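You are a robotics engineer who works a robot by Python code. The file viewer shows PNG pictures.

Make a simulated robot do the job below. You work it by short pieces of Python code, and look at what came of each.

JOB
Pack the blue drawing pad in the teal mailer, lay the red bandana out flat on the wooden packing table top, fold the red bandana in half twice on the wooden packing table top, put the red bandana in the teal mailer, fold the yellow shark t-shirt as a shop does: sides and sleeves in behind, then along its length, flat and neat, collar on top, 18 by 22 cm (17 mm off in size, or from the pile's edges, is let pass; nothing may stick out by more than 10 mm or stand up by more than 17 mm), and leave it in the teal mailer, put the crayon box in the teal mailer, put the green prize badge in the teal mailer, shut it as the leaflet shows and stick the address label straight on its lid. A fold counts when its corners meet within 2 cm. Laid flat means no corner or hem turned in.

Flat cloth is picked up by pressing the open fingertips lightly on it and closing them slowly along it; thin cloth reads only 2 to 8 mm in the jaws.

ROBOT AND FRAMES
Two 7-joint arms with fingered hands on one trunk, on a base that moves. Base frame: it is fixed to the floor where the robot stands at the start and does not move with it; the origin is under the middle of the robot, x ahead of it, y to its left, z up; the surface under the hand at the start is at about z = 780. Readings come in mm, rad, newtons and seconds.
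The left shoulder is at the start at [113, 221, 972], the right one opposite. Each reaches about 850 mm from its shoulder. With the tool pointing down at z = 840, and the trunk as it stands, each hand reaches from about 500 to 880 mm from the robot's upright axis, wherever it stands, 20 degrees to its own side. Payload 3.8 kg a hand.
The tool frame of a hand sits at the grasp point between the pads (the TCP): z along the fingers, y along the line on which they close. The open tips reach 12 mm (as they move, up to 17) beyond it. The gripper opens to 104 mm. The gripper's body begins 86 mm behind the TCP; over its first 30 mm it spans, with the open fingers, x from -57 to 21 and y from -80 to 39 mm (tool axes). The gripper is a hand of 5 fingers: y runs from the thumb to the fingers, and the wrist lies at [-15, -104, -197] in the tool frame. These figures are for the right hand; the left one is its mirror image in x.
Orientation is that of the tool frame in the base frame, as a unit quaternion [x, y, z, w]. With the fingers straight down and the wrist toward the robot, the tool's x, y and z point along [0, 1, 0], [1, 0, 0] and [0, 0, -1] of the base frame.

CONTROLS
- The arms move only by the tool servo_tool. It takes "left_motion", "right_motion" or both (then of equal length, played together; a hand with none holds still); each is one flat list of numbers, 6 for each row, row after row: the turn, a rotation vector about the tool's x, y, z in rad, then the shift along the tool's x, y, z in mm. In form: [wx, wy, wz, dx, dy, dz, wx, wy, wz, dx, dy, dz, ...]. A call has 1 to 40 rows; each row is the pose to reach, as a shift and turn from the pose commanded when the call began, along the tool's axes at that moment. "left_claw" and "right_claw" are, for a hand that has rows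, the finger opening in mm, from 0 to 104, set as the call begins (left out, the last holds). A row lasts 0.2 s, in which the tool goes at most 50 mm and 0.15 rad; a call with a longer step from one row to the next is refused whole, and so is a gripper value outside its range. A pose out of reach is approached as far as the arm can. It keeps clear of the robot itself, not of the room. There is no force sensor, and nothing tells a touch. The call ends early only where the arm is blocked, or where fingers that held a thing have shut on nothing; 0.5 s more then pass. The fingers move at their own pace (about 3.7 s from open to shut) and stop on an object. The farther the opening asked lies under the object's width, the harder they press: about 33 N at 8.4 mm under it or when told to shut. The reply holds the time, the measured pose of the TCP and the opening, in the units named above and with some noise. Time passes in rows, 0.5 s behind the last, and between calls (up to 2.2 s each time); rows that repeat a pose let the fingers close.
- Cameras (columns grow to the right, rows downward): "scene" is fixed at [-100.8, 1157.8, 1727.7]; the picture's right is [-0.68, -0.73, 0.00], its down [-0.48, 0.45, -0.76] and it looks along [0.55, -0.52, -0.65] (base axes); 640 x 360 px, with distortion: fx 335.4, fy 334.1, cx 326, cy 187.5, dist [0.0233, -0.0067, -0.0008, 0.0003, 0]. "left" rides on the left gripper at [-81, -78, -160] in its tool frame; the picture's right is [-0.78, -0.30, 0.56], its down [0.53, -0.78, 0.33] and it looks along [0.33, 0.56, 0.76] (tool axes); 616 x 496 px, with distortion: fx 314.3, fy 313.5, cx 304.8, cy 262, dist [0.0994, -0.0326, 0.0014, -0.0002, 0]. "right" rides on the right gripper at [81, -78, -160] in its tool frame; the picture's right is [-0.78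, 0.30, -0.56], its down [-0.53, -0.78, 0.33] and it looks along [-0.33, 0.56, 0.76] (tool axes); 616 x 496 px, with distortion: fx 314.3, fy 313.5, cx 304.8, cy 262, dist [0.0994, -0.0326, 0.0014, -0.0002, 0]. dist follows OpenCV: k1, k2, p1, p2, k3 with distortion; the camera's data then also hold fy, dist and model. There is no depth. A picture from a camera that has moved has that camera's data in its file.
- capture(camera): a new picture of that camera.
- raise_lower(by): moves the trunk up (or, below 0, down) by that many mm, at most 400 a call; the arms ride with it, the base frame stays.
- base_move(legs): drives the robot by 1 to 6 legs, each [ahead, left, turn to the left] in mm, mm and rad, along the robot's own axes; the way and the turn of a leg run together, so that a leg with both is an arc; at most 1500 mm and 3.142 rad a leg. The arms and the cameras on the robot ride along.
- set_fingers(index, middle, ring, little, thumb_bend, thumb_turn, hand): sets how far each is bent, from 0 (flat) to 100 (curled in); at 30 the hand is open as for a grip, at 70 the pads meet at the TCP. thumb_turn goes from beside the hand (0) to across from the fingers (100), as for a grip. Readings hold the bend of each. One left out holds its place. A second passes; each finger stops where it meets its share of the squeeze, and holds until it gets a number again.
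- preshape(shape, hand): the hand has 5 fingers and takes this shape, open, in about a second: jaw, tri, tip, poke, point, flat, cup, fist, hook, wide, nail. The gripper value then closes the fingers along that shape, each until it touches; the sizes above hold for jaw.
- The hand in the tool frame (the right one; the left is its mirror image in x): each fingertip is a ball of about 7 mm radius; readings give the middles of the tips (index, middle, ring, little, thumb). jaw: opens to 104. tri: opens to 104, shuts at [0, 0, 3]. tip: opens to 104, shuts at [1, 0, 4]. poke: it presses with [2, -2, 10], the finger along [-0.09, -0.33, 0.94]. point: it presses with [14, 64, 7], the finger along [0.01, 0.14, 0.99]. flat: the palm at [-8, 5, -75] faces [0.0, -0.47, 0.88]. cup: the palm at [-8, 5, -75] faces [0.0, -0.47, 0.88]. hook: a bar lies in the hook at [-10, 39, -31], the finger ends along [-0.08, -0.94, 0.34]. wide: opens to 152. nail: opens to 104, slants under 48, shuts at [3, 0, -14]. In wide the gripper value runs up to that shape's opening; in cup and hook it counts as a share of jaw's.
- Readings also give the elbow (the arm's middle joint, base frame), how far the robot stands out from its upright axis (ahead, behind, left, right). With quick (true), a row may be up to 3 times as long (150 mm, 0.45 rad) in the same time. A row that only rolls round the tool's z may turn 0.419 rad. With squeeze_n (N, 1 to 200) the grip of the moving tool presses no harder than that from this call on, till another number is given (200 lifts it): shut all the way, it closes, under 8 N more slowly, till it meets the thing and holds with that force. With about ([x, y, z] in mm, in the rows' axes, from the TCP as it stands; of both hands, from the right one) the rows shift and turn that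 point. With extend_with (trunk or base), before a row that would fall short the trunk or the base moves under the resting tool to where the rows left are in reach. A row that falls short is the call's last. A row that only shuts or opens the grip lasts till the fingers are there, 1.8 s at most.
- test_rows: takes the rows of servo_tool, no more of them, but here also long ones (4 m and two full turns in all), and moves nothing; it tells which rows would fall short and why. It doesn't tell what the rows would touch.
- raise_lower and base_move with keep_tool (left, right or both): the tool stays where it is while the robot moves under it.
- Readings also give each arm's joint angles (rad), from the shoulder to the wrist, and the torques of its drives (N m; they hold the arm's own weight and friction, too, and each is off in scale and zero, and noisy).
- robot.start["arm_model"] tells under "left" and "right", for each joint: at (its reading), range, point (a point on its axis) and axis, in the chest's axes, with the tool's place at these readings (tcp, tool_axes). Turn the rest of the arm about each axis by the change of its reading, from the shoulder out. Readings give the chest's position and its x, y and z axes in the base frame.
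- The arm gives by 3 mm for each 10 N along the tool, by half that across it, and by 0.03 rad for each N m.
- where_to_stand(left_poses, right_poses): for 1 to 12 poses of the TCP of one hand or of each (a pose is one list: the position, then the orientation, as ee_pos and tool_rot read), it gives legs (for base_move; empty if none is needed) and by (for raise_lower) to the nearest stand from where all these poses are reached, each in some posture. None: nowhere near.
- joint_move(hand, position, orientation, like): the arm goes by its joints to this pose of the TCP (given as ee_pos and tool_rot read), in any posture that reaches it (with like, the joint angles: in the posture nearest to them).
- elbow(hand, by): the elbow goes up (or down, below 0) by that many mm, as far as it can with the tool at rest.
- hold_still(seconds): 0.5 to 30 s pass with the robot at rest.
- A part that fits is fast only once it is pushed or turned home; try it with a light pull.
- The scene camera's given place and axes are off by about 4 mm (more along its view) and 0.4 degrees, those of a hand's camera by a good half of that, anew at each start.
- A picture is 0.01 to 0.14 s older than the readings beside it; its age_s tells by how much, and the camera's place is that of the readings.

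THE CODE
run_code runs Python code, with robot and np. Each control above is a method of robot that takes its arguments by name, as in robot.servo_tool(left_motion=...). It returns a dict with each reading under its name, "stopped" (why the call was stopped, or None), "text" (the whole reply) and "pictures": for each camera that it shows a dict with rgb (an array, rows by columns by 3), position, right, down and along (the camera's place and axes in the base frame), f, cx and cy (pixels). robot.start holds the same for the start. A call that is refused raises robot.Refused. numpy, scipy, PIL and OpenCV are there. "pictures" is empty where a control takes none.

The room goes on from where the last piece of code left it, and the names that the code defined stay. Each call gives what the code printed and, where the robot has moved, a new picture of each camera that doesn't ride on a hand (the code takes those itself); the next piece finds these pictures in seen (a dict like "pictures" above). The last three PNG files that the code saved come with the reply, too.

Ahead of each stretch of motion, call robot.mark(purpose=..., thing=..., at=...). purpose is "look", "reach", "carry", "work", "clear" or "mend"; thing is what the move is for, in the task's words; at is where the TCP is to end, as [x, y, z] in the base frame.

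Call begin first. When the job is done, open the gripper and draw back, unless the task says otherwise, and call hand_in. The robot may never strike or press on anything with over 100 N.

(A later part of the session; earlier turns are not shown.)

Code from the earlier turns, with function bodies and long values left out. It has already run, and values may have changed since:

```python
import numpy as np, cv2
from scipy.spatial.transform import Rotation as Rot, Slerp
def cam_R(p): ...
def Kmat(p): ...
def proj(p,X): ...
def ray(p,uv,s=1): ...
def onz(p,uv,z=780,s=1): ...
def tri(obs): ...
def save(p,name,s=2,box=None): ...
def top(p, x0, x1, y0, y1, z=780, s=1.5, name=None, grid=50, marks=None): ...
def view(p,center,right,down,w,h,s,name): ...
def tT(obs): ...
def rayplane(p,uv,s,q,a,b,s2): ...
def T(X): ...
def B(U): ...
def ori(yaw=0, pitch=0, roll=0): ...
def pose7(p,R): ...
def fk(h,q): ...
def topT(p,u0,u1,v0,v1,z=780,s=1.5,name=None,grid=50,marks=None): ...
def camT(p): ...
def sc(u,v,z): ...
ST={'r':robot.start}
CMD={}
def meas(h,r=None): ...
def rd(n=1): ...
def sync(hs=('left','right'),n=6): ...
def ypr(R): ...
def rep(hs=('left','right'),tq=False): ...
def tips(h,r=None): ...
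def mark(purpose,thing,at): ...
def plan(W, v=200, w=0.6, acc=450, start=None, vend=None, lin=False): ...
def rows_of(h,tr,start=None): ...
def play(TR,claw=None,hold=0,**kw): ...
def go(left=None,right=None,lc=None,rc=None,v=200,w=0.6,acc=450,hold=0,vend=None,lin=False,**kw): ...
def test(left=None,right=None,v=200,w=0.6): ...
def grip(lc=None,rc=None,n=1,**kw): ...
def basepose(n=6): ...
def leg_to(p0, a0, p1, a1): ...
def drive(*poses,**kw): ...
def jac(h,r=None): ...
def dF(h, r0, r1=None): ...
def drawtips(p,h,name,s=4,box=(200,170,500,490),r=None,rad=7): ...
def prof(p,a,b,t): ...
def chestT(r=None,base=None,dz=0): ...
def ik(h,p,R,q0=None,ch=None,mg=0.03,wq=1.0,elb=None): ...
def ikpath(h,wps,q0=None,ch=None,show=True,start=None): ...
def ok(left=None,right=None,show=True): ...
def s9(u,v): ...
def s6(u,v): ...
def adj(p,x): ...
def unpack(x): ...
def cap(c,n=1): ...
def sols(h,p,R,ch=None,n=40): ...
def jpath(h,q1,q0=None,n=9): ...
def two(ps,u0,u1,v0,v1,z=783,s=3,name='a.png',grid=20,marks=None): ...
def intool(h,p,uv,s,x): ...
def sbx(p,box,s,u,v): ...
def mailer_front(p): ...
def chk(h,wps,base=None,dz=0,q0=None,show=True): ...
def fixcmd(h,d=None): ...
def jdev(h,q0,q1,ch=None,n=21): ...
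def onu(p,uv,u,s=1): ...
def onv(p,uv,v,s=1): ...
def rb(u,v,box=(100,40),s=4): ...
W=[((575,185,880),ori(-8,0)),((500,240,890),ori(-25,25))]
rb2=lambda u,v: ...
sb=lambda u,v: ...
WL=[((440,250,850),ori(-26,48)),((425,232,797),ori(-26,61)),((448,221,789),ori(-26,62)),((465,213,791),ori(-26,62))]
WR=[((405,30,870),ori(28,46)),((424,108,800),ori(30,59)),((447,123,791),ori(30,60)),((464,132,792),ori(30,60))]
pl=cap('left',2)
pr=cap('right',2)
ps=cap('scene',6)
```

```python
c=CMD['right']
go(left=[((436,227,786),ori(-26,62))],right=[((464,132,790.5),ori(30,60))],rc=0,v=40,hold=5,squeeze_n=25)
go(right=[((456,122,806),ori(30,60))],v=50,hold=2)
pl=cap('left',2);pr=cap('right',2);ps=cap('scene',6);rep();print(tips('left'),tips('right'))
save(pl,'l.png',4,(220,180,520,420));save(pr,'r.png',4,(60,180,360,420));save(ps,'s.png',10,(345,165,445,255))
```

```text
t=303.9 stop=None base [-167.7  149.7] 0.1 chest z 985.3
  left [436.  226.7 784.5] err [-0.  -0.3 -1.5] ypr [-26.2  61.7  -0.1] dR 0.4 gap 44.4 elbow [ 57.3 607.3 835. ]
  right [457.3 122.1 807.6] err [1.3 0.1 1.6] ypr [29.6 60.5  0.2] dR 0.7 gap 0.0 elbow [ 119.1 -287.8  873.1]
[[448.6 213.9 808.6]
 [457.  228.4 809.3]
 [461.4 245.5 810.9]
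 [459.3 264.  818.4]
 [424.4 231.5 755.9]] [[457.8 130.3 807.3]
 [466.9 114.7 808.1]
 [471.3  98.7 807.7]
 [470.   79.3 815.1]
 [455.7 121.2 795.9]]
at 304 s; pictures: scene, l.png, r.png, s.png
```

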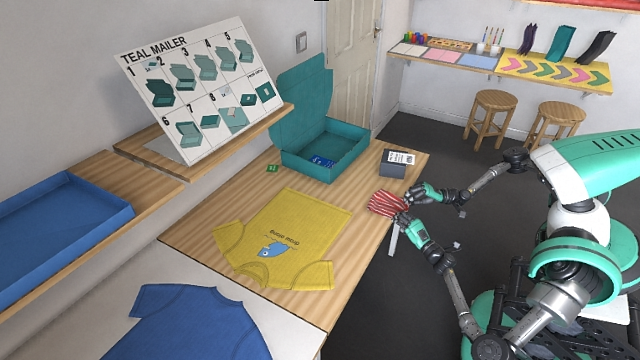

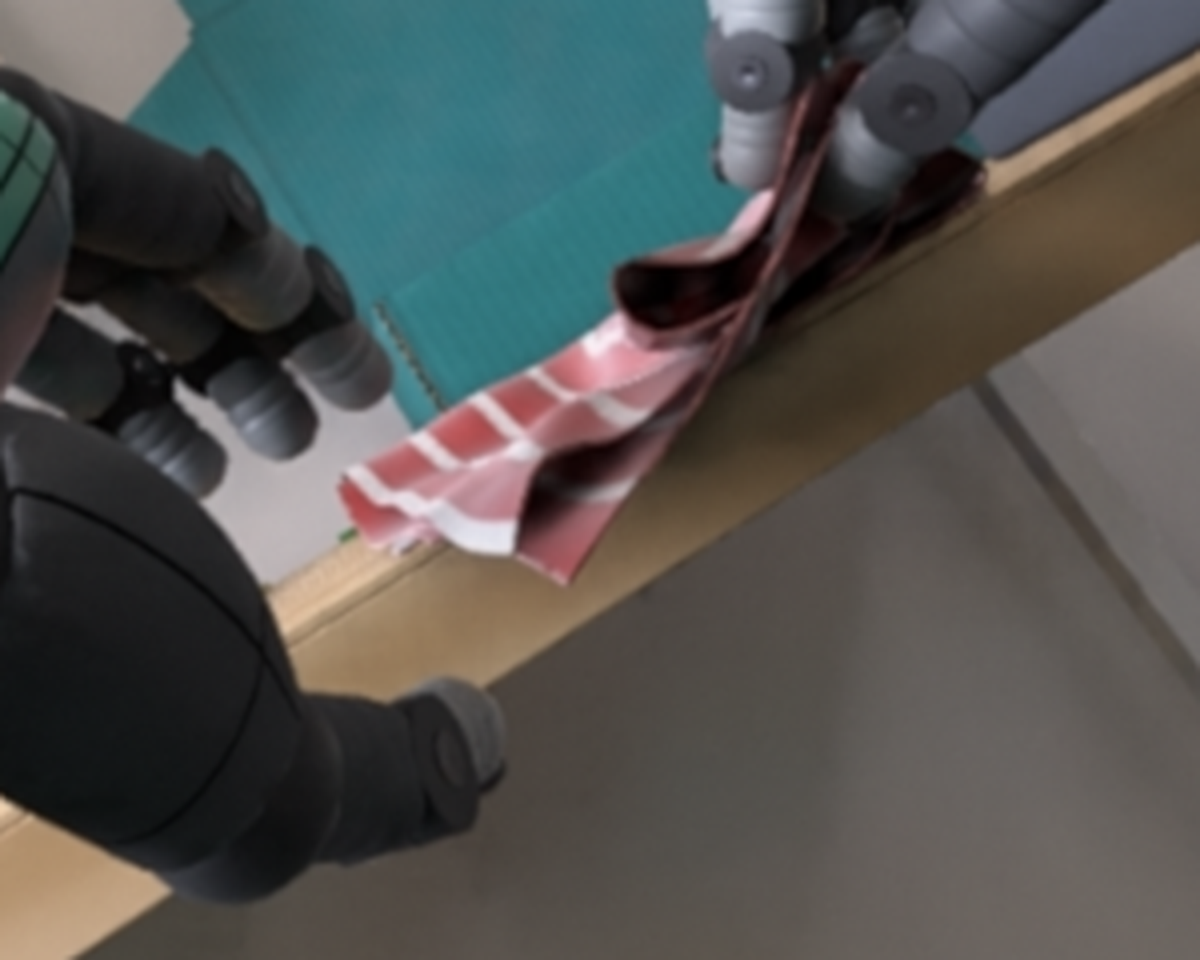

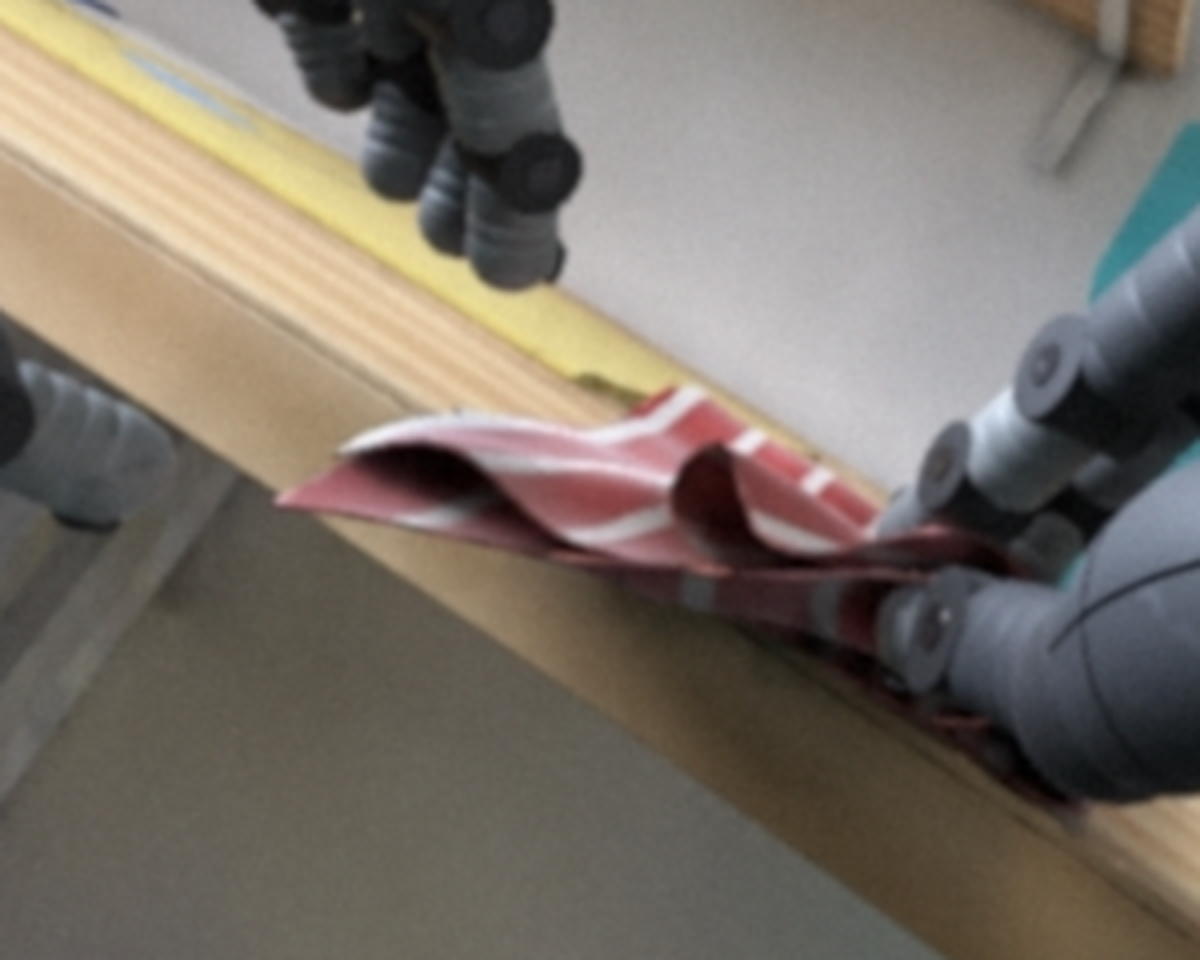

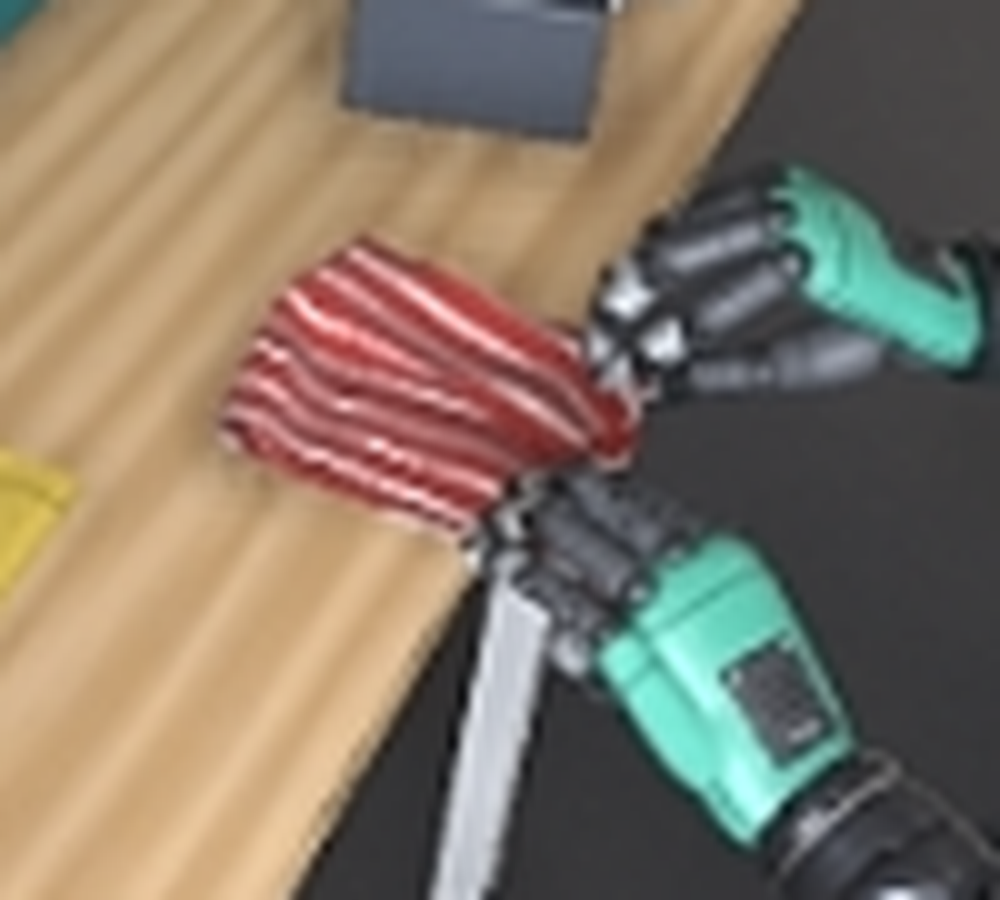

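```python
L=lambda u,v:rb(u,v,(220,180),4);Rr=lambda u,v:rb(u,v,(60,180),4)
print('inner',tT([(pl,L(568,582),1),(pr,Rr(277,500),1)]))
print('outer',tT([(pl,L(513,553),1),(pr,Rr(342,450),1)]))
print('outer13',tT([(pl,L(540,457),1),(pr,Rr(470,460),1)]))
print('pleat',tT([(pl,L(615,285),1),(pr,Rr(675,490),1)]))
print('L index',tT([(pl,L(345,365),1),(pr,Rr(512,245),1)]),'L thumb',tT([(pl,L(455,730),1),(pr,Rr(125,455),1)]))
print('lowerL',T(onz(pl,L(395,550),781)))
```

```text
inner (array([434.8, 204.8, 764.8]), [0.5, 0.5])
outer (array([446.7, 208. , 771.9]), [0.4, 0.4])
outer13 (array([453.1, 194.1, 780.8]), [2.0, 2.0])
pleat (array([453.6, 165.6, 796.3]), [4.9, 4.9])
L index (array([461.2, 213.3, 811.8]), [2.5, 2.5]) L thumb (array([441.1, 231.1, 755.6]), [0.4, 0.4])
lowerL [489.2 221.9 781. ]
at 304 s; pictures: none, as the robot has not moved
```

```python
WL=[((432,212,776),ori(-26,62)),((448,200,776),ori(-26,62)),((457,195,783),ori(-26,62))]
if ok(left=WL):
    go(left=WL,v=50)
    pa=cap('right',2)
    grip(lc=0,n=1,squeeze_n=25)
pl=cap('left',2);pr=cap('right',2);rep();print(tips('left'))
save(pa,'a.png',3,(60,180,360,420));save(pl,'l.png',4,(220,180,520,420));save(pr,'r.png',4,(60,180,360,420))
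```

```text
t=307.9 stop=None base [-167.8  149.7] 0.1 chest z 985.5
  left [454.8 194.3 784.2] err [-2.2 -0.7  1.2] ypr [-26.2  62.1   0. ] dR 0.3 gap 0.0 elbow [ 81.  579.8 814.1]
  right [456.5 122.3 807.5] err [0.5 0.3 1.5] ypr [29.6 60.5  0.2] dR 0.7 gap 0.0 elbow [ 119.1 -287.8  873.1]
[[456.2 186.1 783.4]
 [463.4 199.5 783.8]
 [468.  218.8 784.4]
 [465.2 237.  792.2]
 [453.7 195.3 773.3]]
at 308 s; pictures: scene, a.png, l.png, r.png
```

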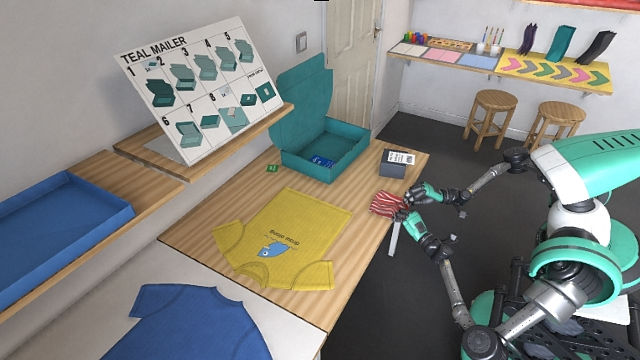

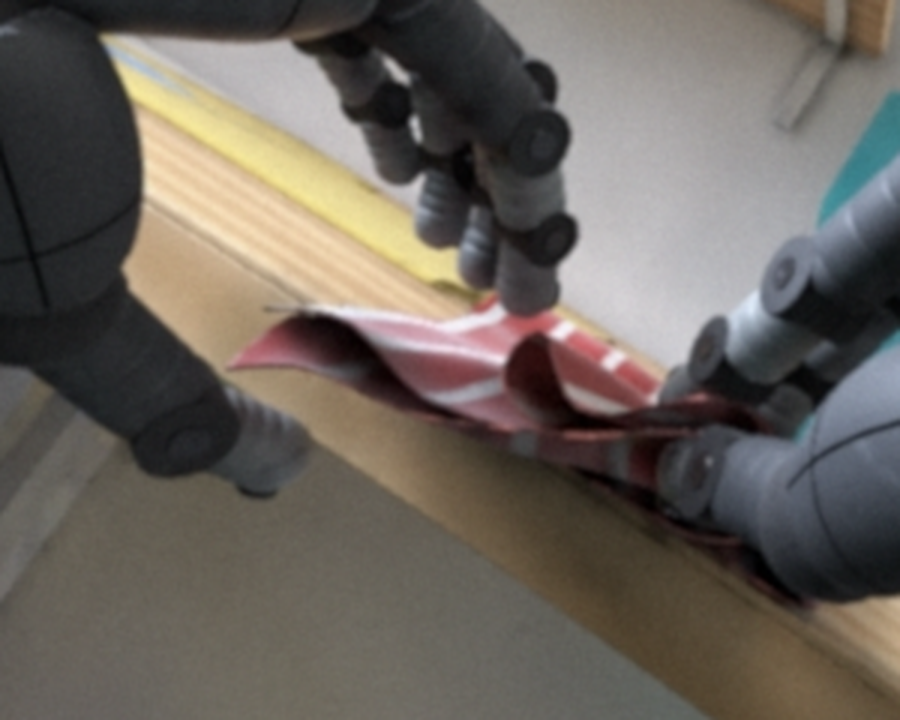

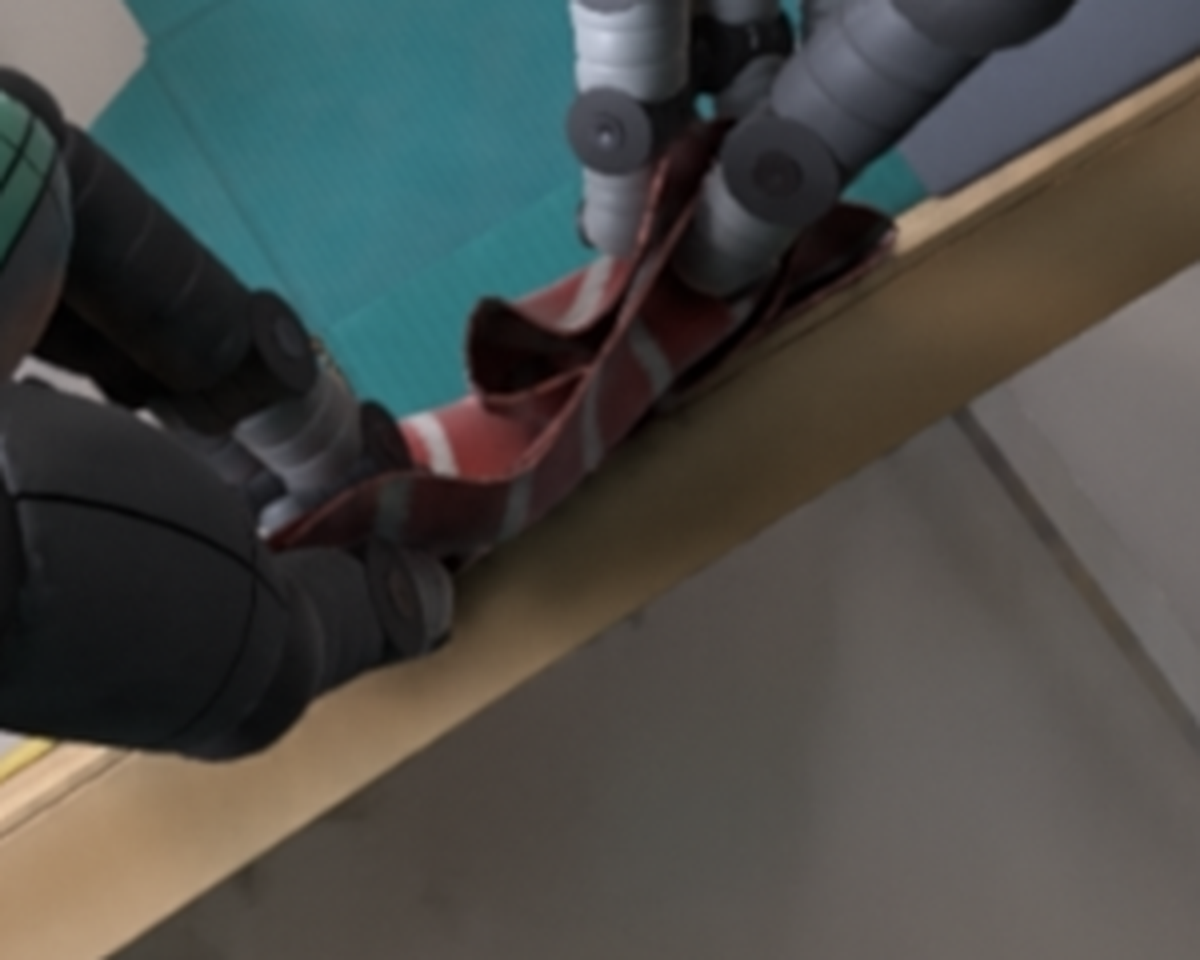

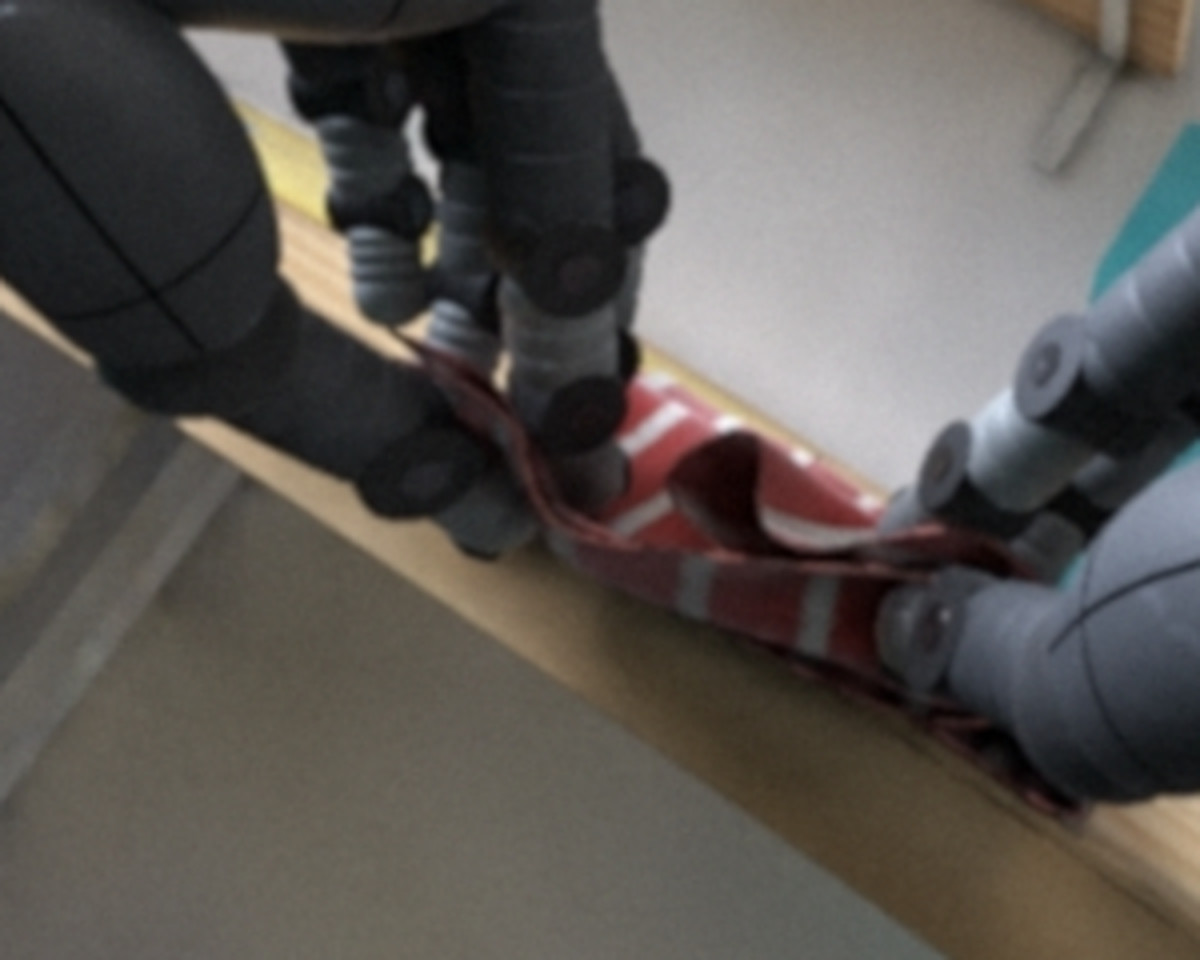

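```python
def Rv(d): return Rot.from_euler('y',d,degrees=True).as_matrix()   # >0: fingers turn downward / back toward the robot
RL0=ori(-26,62);RR0=ori(30,60)
mark('work','red bandana',(510,160,870))
WL=[((460,200,812),Rv(3)@RL0),((482,204,850),Rv(14)@RL0),((520,205,885),Rv(26)@RL0)]
WR=[((460,117,820),Rv(3)@RR0),((484,116,853),Rv(14)@RR0),((522,116,886),Rv(26)@RR0)]
for (a,Ra),(b,Rb) in zip(WL,WR): print(np.array(a)+Ra@[-81,-78,-160],np.array(b)+Rb@[81,-78,-160])
if ok(left=WL,right=WR): go(left=WL,right=WR,v=90,hold=3)
pl=cap('left',2);pr=cap('right',2);ps=cap('scene',6);rep()
save(pl,'l.png',3,(220,150,600,480));save(pr,'r.png',3,(20,150,400,480));save(ps,'s.png',10,(345,155,445,245))
```

```text
[265.2 205.2 828.5] [266.6  98.4 842.6]
[293.9 209.2 903.3] [298.5  97.4 912.1]
[347.1 210.2 976.3] [352.8  97.4 982.4]
t=310.4 stop=None base [-167.7  149.7] 0.1 chest z 986.4
  left [519.4 201.9 882.9] err [-0.6 -3.1 -2.1] ypr [-24.   38.3 -11.1] dR 0.3 gap 0.0 elbow [151.6 577.2 932. ]
  right [521.3 117.5 888.2] err [-0.7  1.5  2.2] ypr [27.7 37.9 12.8] dR 0.8 gap 0.0 elbow [ 160.3 -271.5  990. ]
at 310 s; pictures: scene, l.png, r.png, s.png
```

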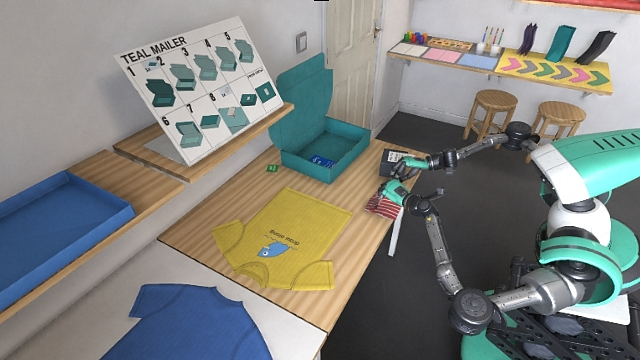

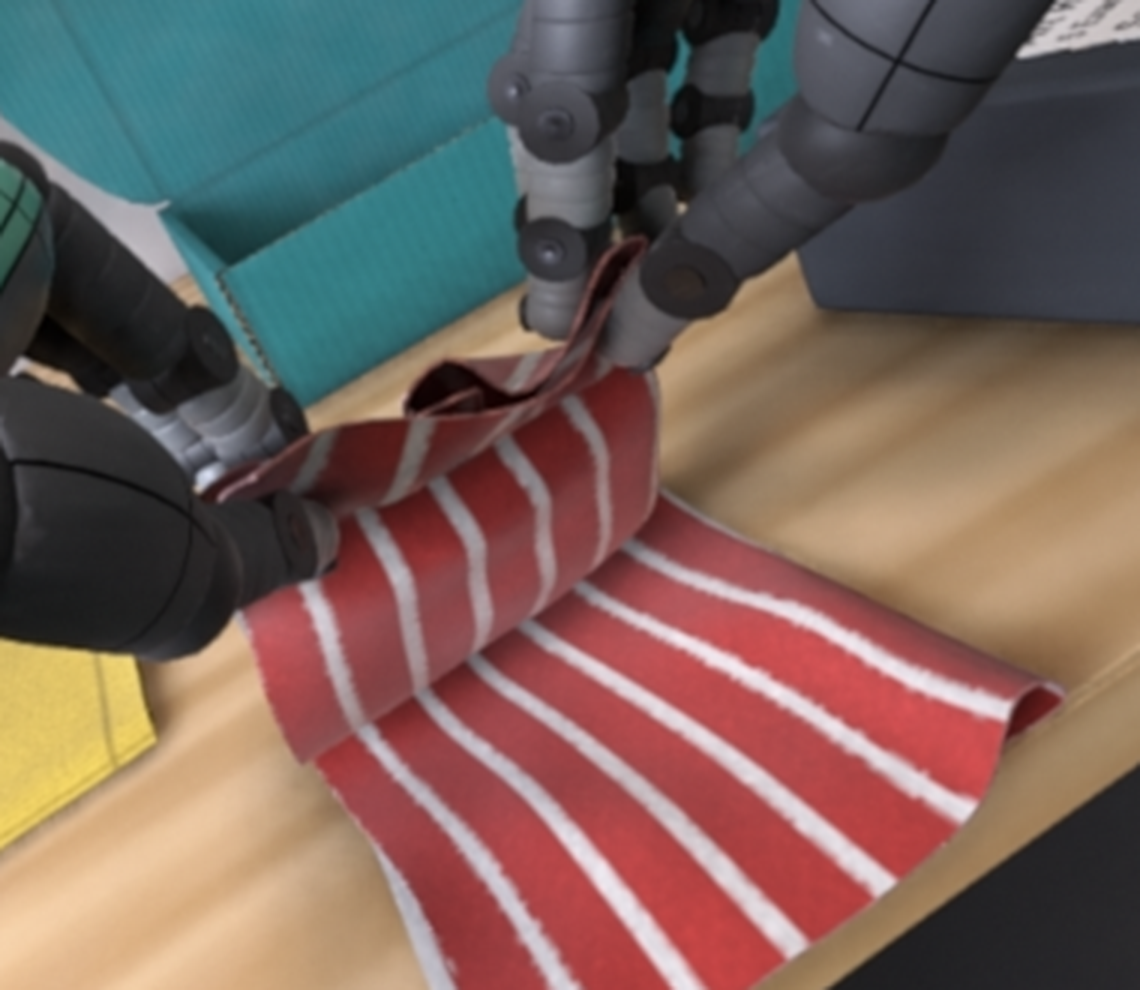

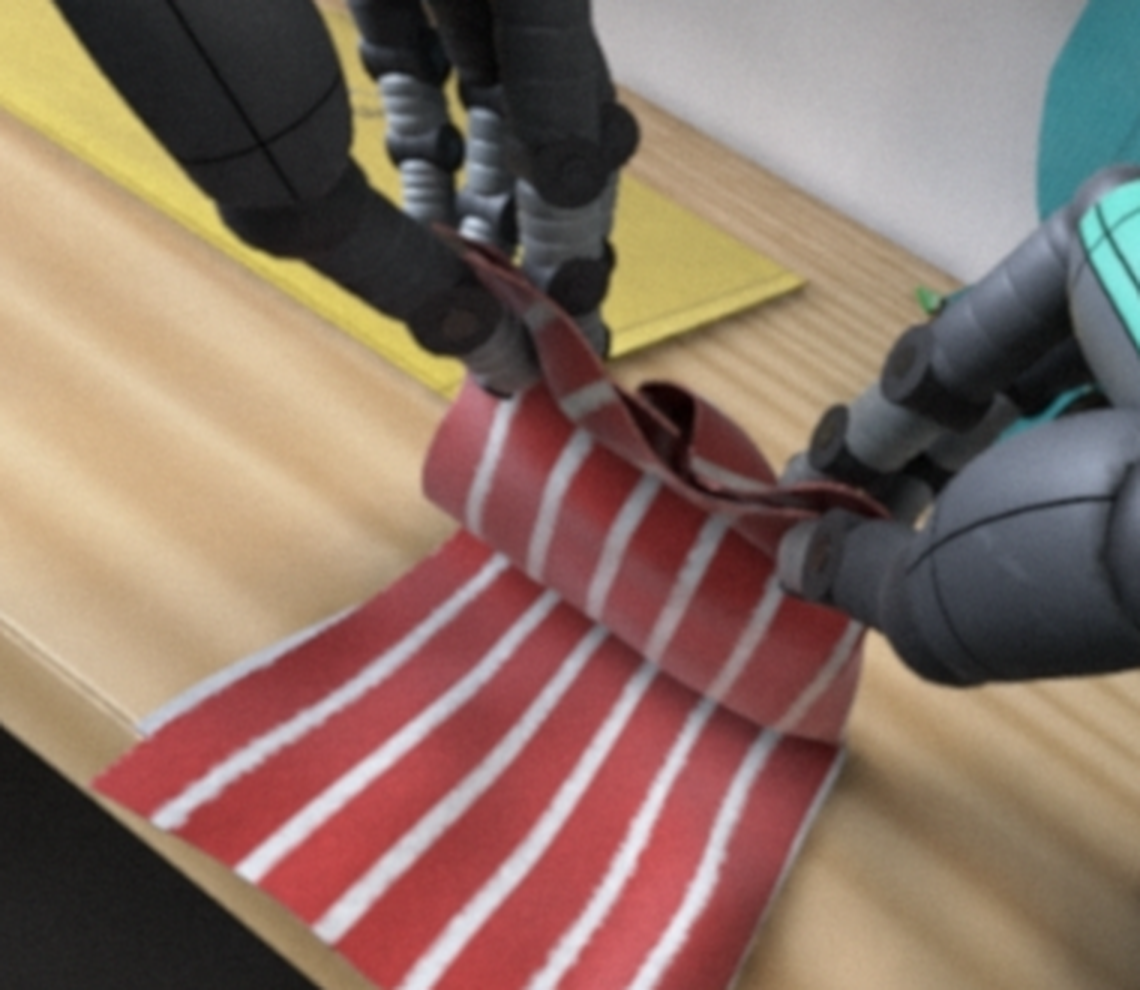

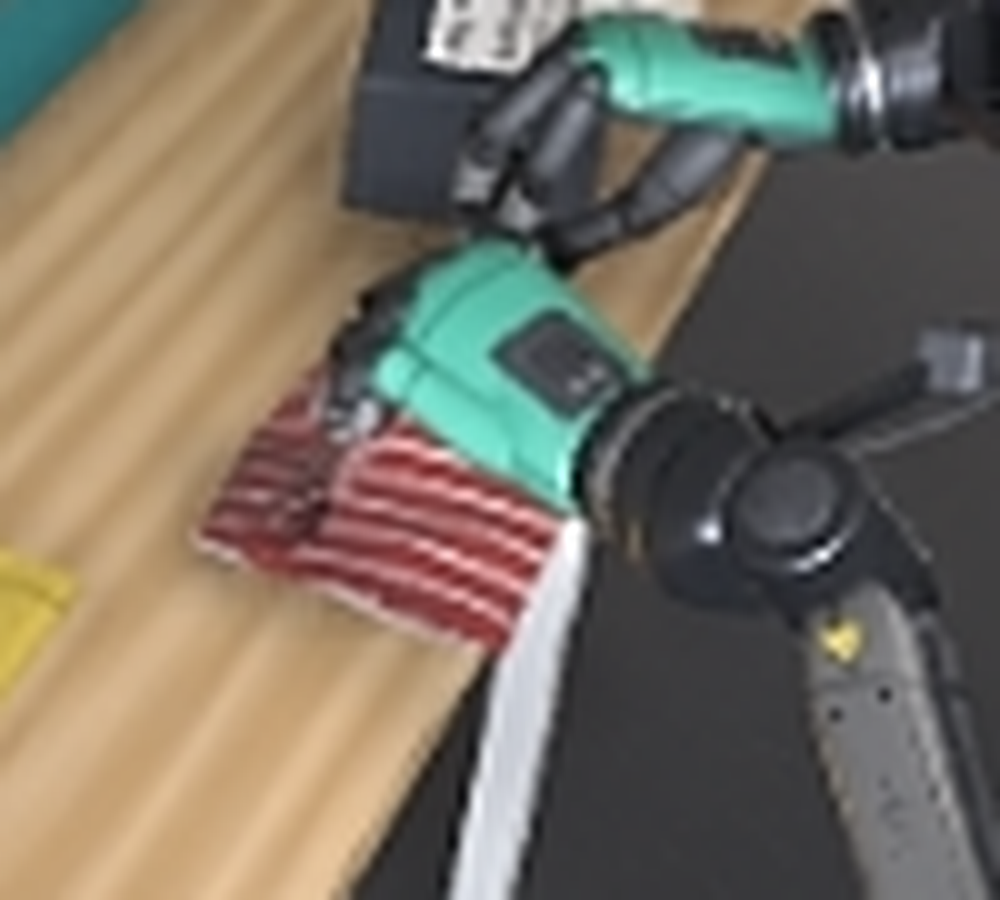

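```python
r0=ST['r'];c=CMD['right']
go(right=[((522,115,886),c[1])],rc=0,squeeze_n=2,hold=3)
rep();print(dF('left',r0))
go(right=[((522,103,886),c[1])],v=15,acc=60,hold=1)
rep();print(dF('left',r0),np.array(ST['r']['right_fingertips']))
pl=cap('left',2);pr=cap('right',2)
save(pl,'l.png',4,(240,150,540,400));save(pr,'r.png',4,(80,170,380,420))
```

```text
t=311.7 stop=None base [-167.7  149.7] 0.1 chest z 986.4
  left [519.4 202.5 883.1] err [-0.6 -2.5 -1.9] ypr [-23.8  38.2 -11.1] dR 0.2 gap 0.0 elbow [150.7 577.6 932.1]
  right [521.6 115.9 888.6] err [-0.4  0.9  2.6] ypr [27.5 37.8 12.7] dR 0.6 gap 0.0 elbow [ 159.6 -272.2  991. ]
[1.3 0.1 0. ]
t=313.4 stop=None base [-167.7  149.7] 0.1 chest z 986.4
  left [519.3 202.  883.5] err [-0.7 -3.  -1.5] ypr [-23.8  38.4 -11. ] dR 0.1 gap 0.0 elbow [151.7 577.2 932.2]
  right [521.7 104.5 888.5] err [-0.3  1.5  2.5] ypr [27.6 37.8 12.8] dR 0.7 gap 0.0 elbow [ 152.4 -278.6  991.2]
[-0.9  0.5  0.8] [[  5.9   3.9   3.6]
 [-10.8   2.8   4.6]
 [-27.2   0.5   0.5]
 [-43.4   1.7 -12.5]
 [  1.5 -11.6   3.8]]
at 313 s; pictures: scene, l.png, r.png
```

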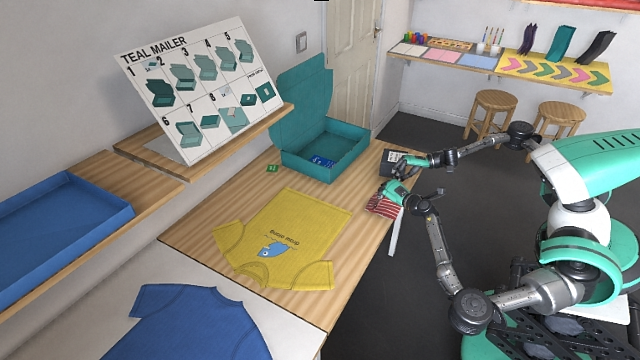

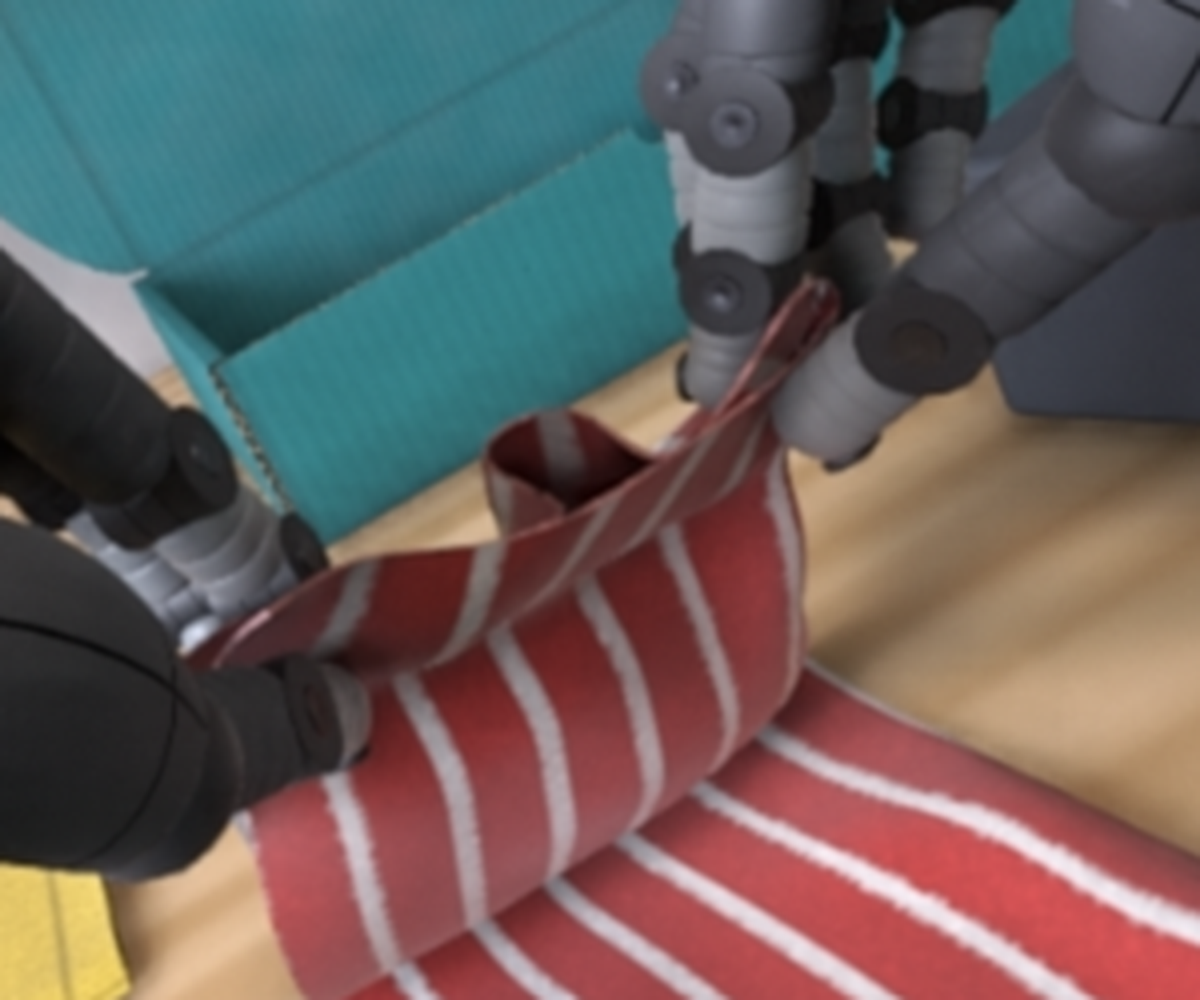

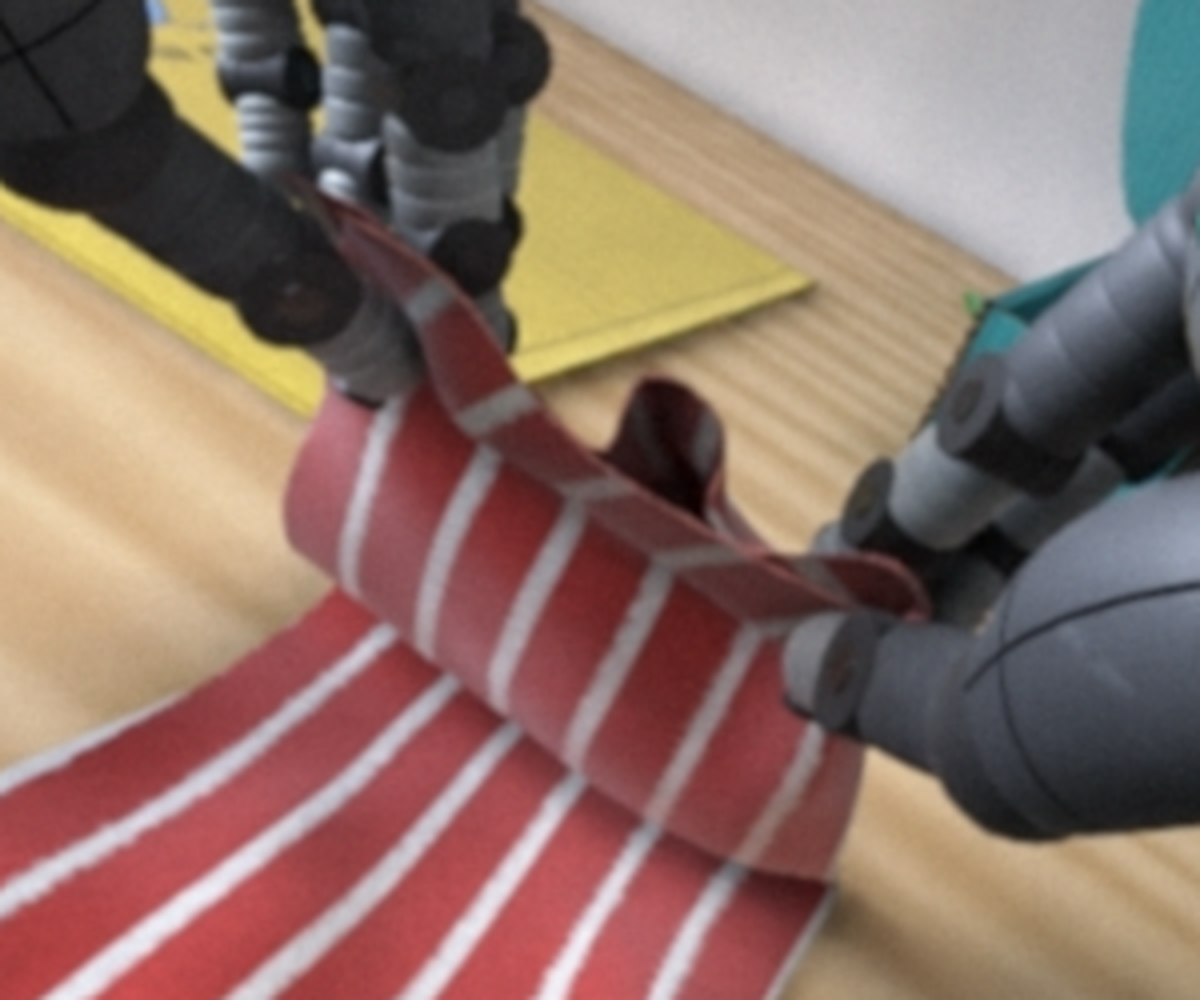

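```python
cl=CMD['left'];c=CMD['right']
go(right=[((523,88,885),c[1])],v=15,acc=60,hold=1)
rep();print(np.array(ST['r']['right_fingertips']))
pl=cap('left',2);pr=cap('right',2);ps=cap('scene',6)
save(pl,'l.png',4,(240,130,560,400));save(pr,'r.png',4,(60,170,380,420))
two([pl,pr],430,640,50,270,782,3,'t.png',50,[])
```

```text
t=315.1 stop=None base [-167.7  149.7] 0.1 chest z 986.4
  left [519.4 202.3 883.5] err [-0.6 -2.7 -1.5] ypr [-23.8  38.4 -11. ] dR 0.1 gap 0.0 elbow [151.7 577.2 932.2]
  right [522.7  89.8 887.7] err [-0.3  1.8  2.7] ypr [27.6 37.8 12.8] dR 0.7 gap 0.0 elbow [ 145.  -285.6  991.1]
[[  6.    3.9   5.1]
 [-10.6   2.6   4.5]
 [-27.2   0.5   0.5]
 [-43.4   1.7 -12.5]
 [  1.4  -9.8   3.7]]
at 315 s; pictures: scene, r.png, t.png, t.png
```

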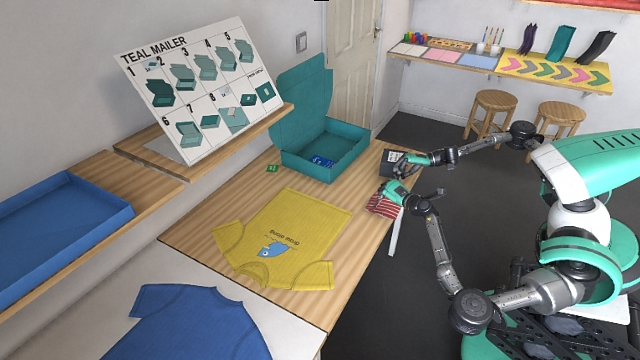

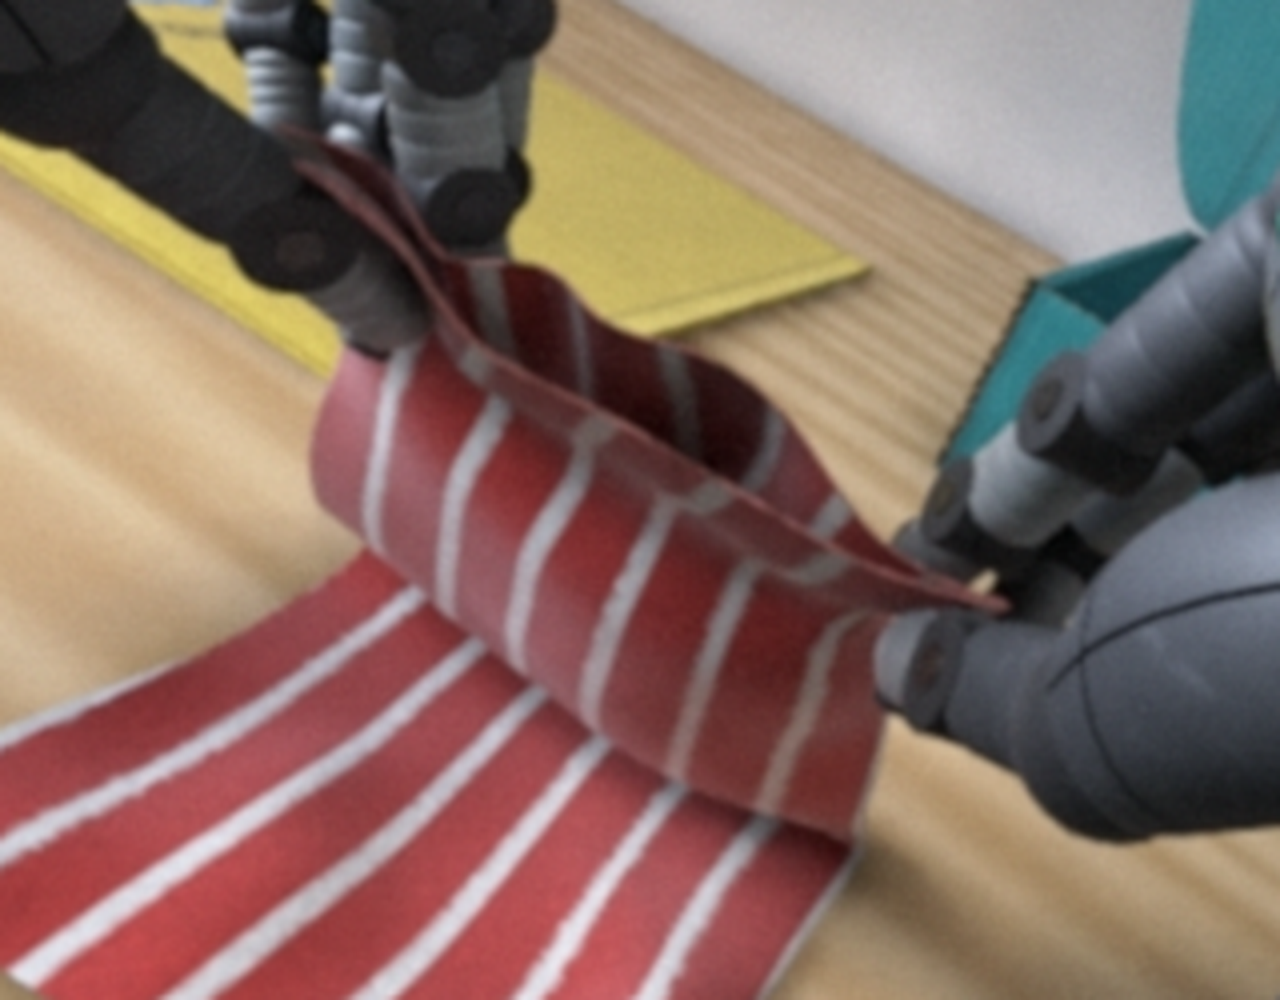

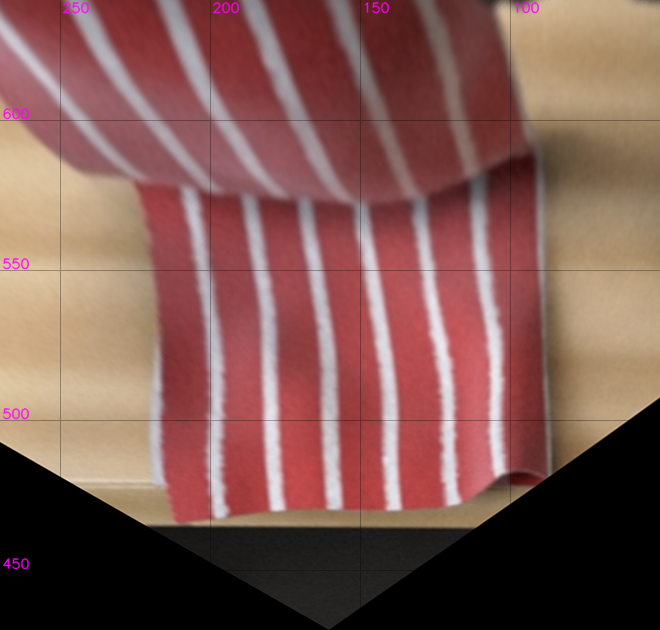

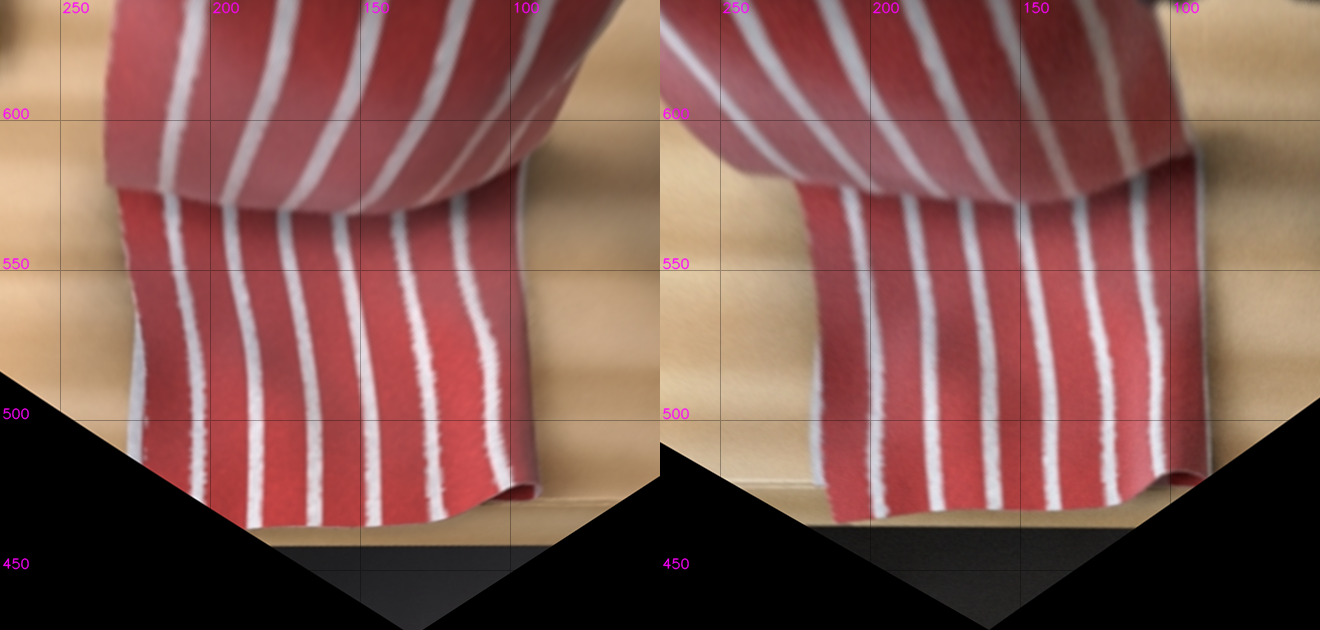

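```python
mark('work','red bandana',(483,150,804))
go(right=[((523,92,885),CMD['right'][1])],rc=0,squeeze_n=20,hold=1,v=30)
WL=[((503,204,852),Rv(18)@RL0),((490,204,822),Rv(11)@RL0),((485,204,806),Rv(8)@RL0)]
WR=[((503,93,852),Rv(18)@RR0),((489,94,821),Rv(11)@RR0),((483,94,805),Rv(8)@RR0)]
if ok(left=WL,right=WR): go(left=WL,right=WR,v=80,hold=1)
pl=cap('left',2);pr=cap('right',2);ps=cap('scene',6);rep()
save(pl,'l.png',4,(240,150,560,400));save(pr,'r.png',4,(60,170,380,420));save(ps,'s.png',10,(345,165,445,255))
```

```text
t=318.0 stop=None base [-167.7  149.7] 0.1 chest z 985.7
  left [484.6 203.3 803.7] err [-0.4 -0.7 -2.3] ypr [-26.   54.5  -3.3] dR 0.5 gap 0.0 elbow [102.3 583.5 840.1]
  right [483.4  94.4 806.4] err [0.4 0.4 1.4] ypr [29.4 53.7  4.1] dR 0.8 gap 0.0 elbow [ 112.3 -296.1  882. ]
at 318 s; pictures: scene, l.png, r.png, s.png
```

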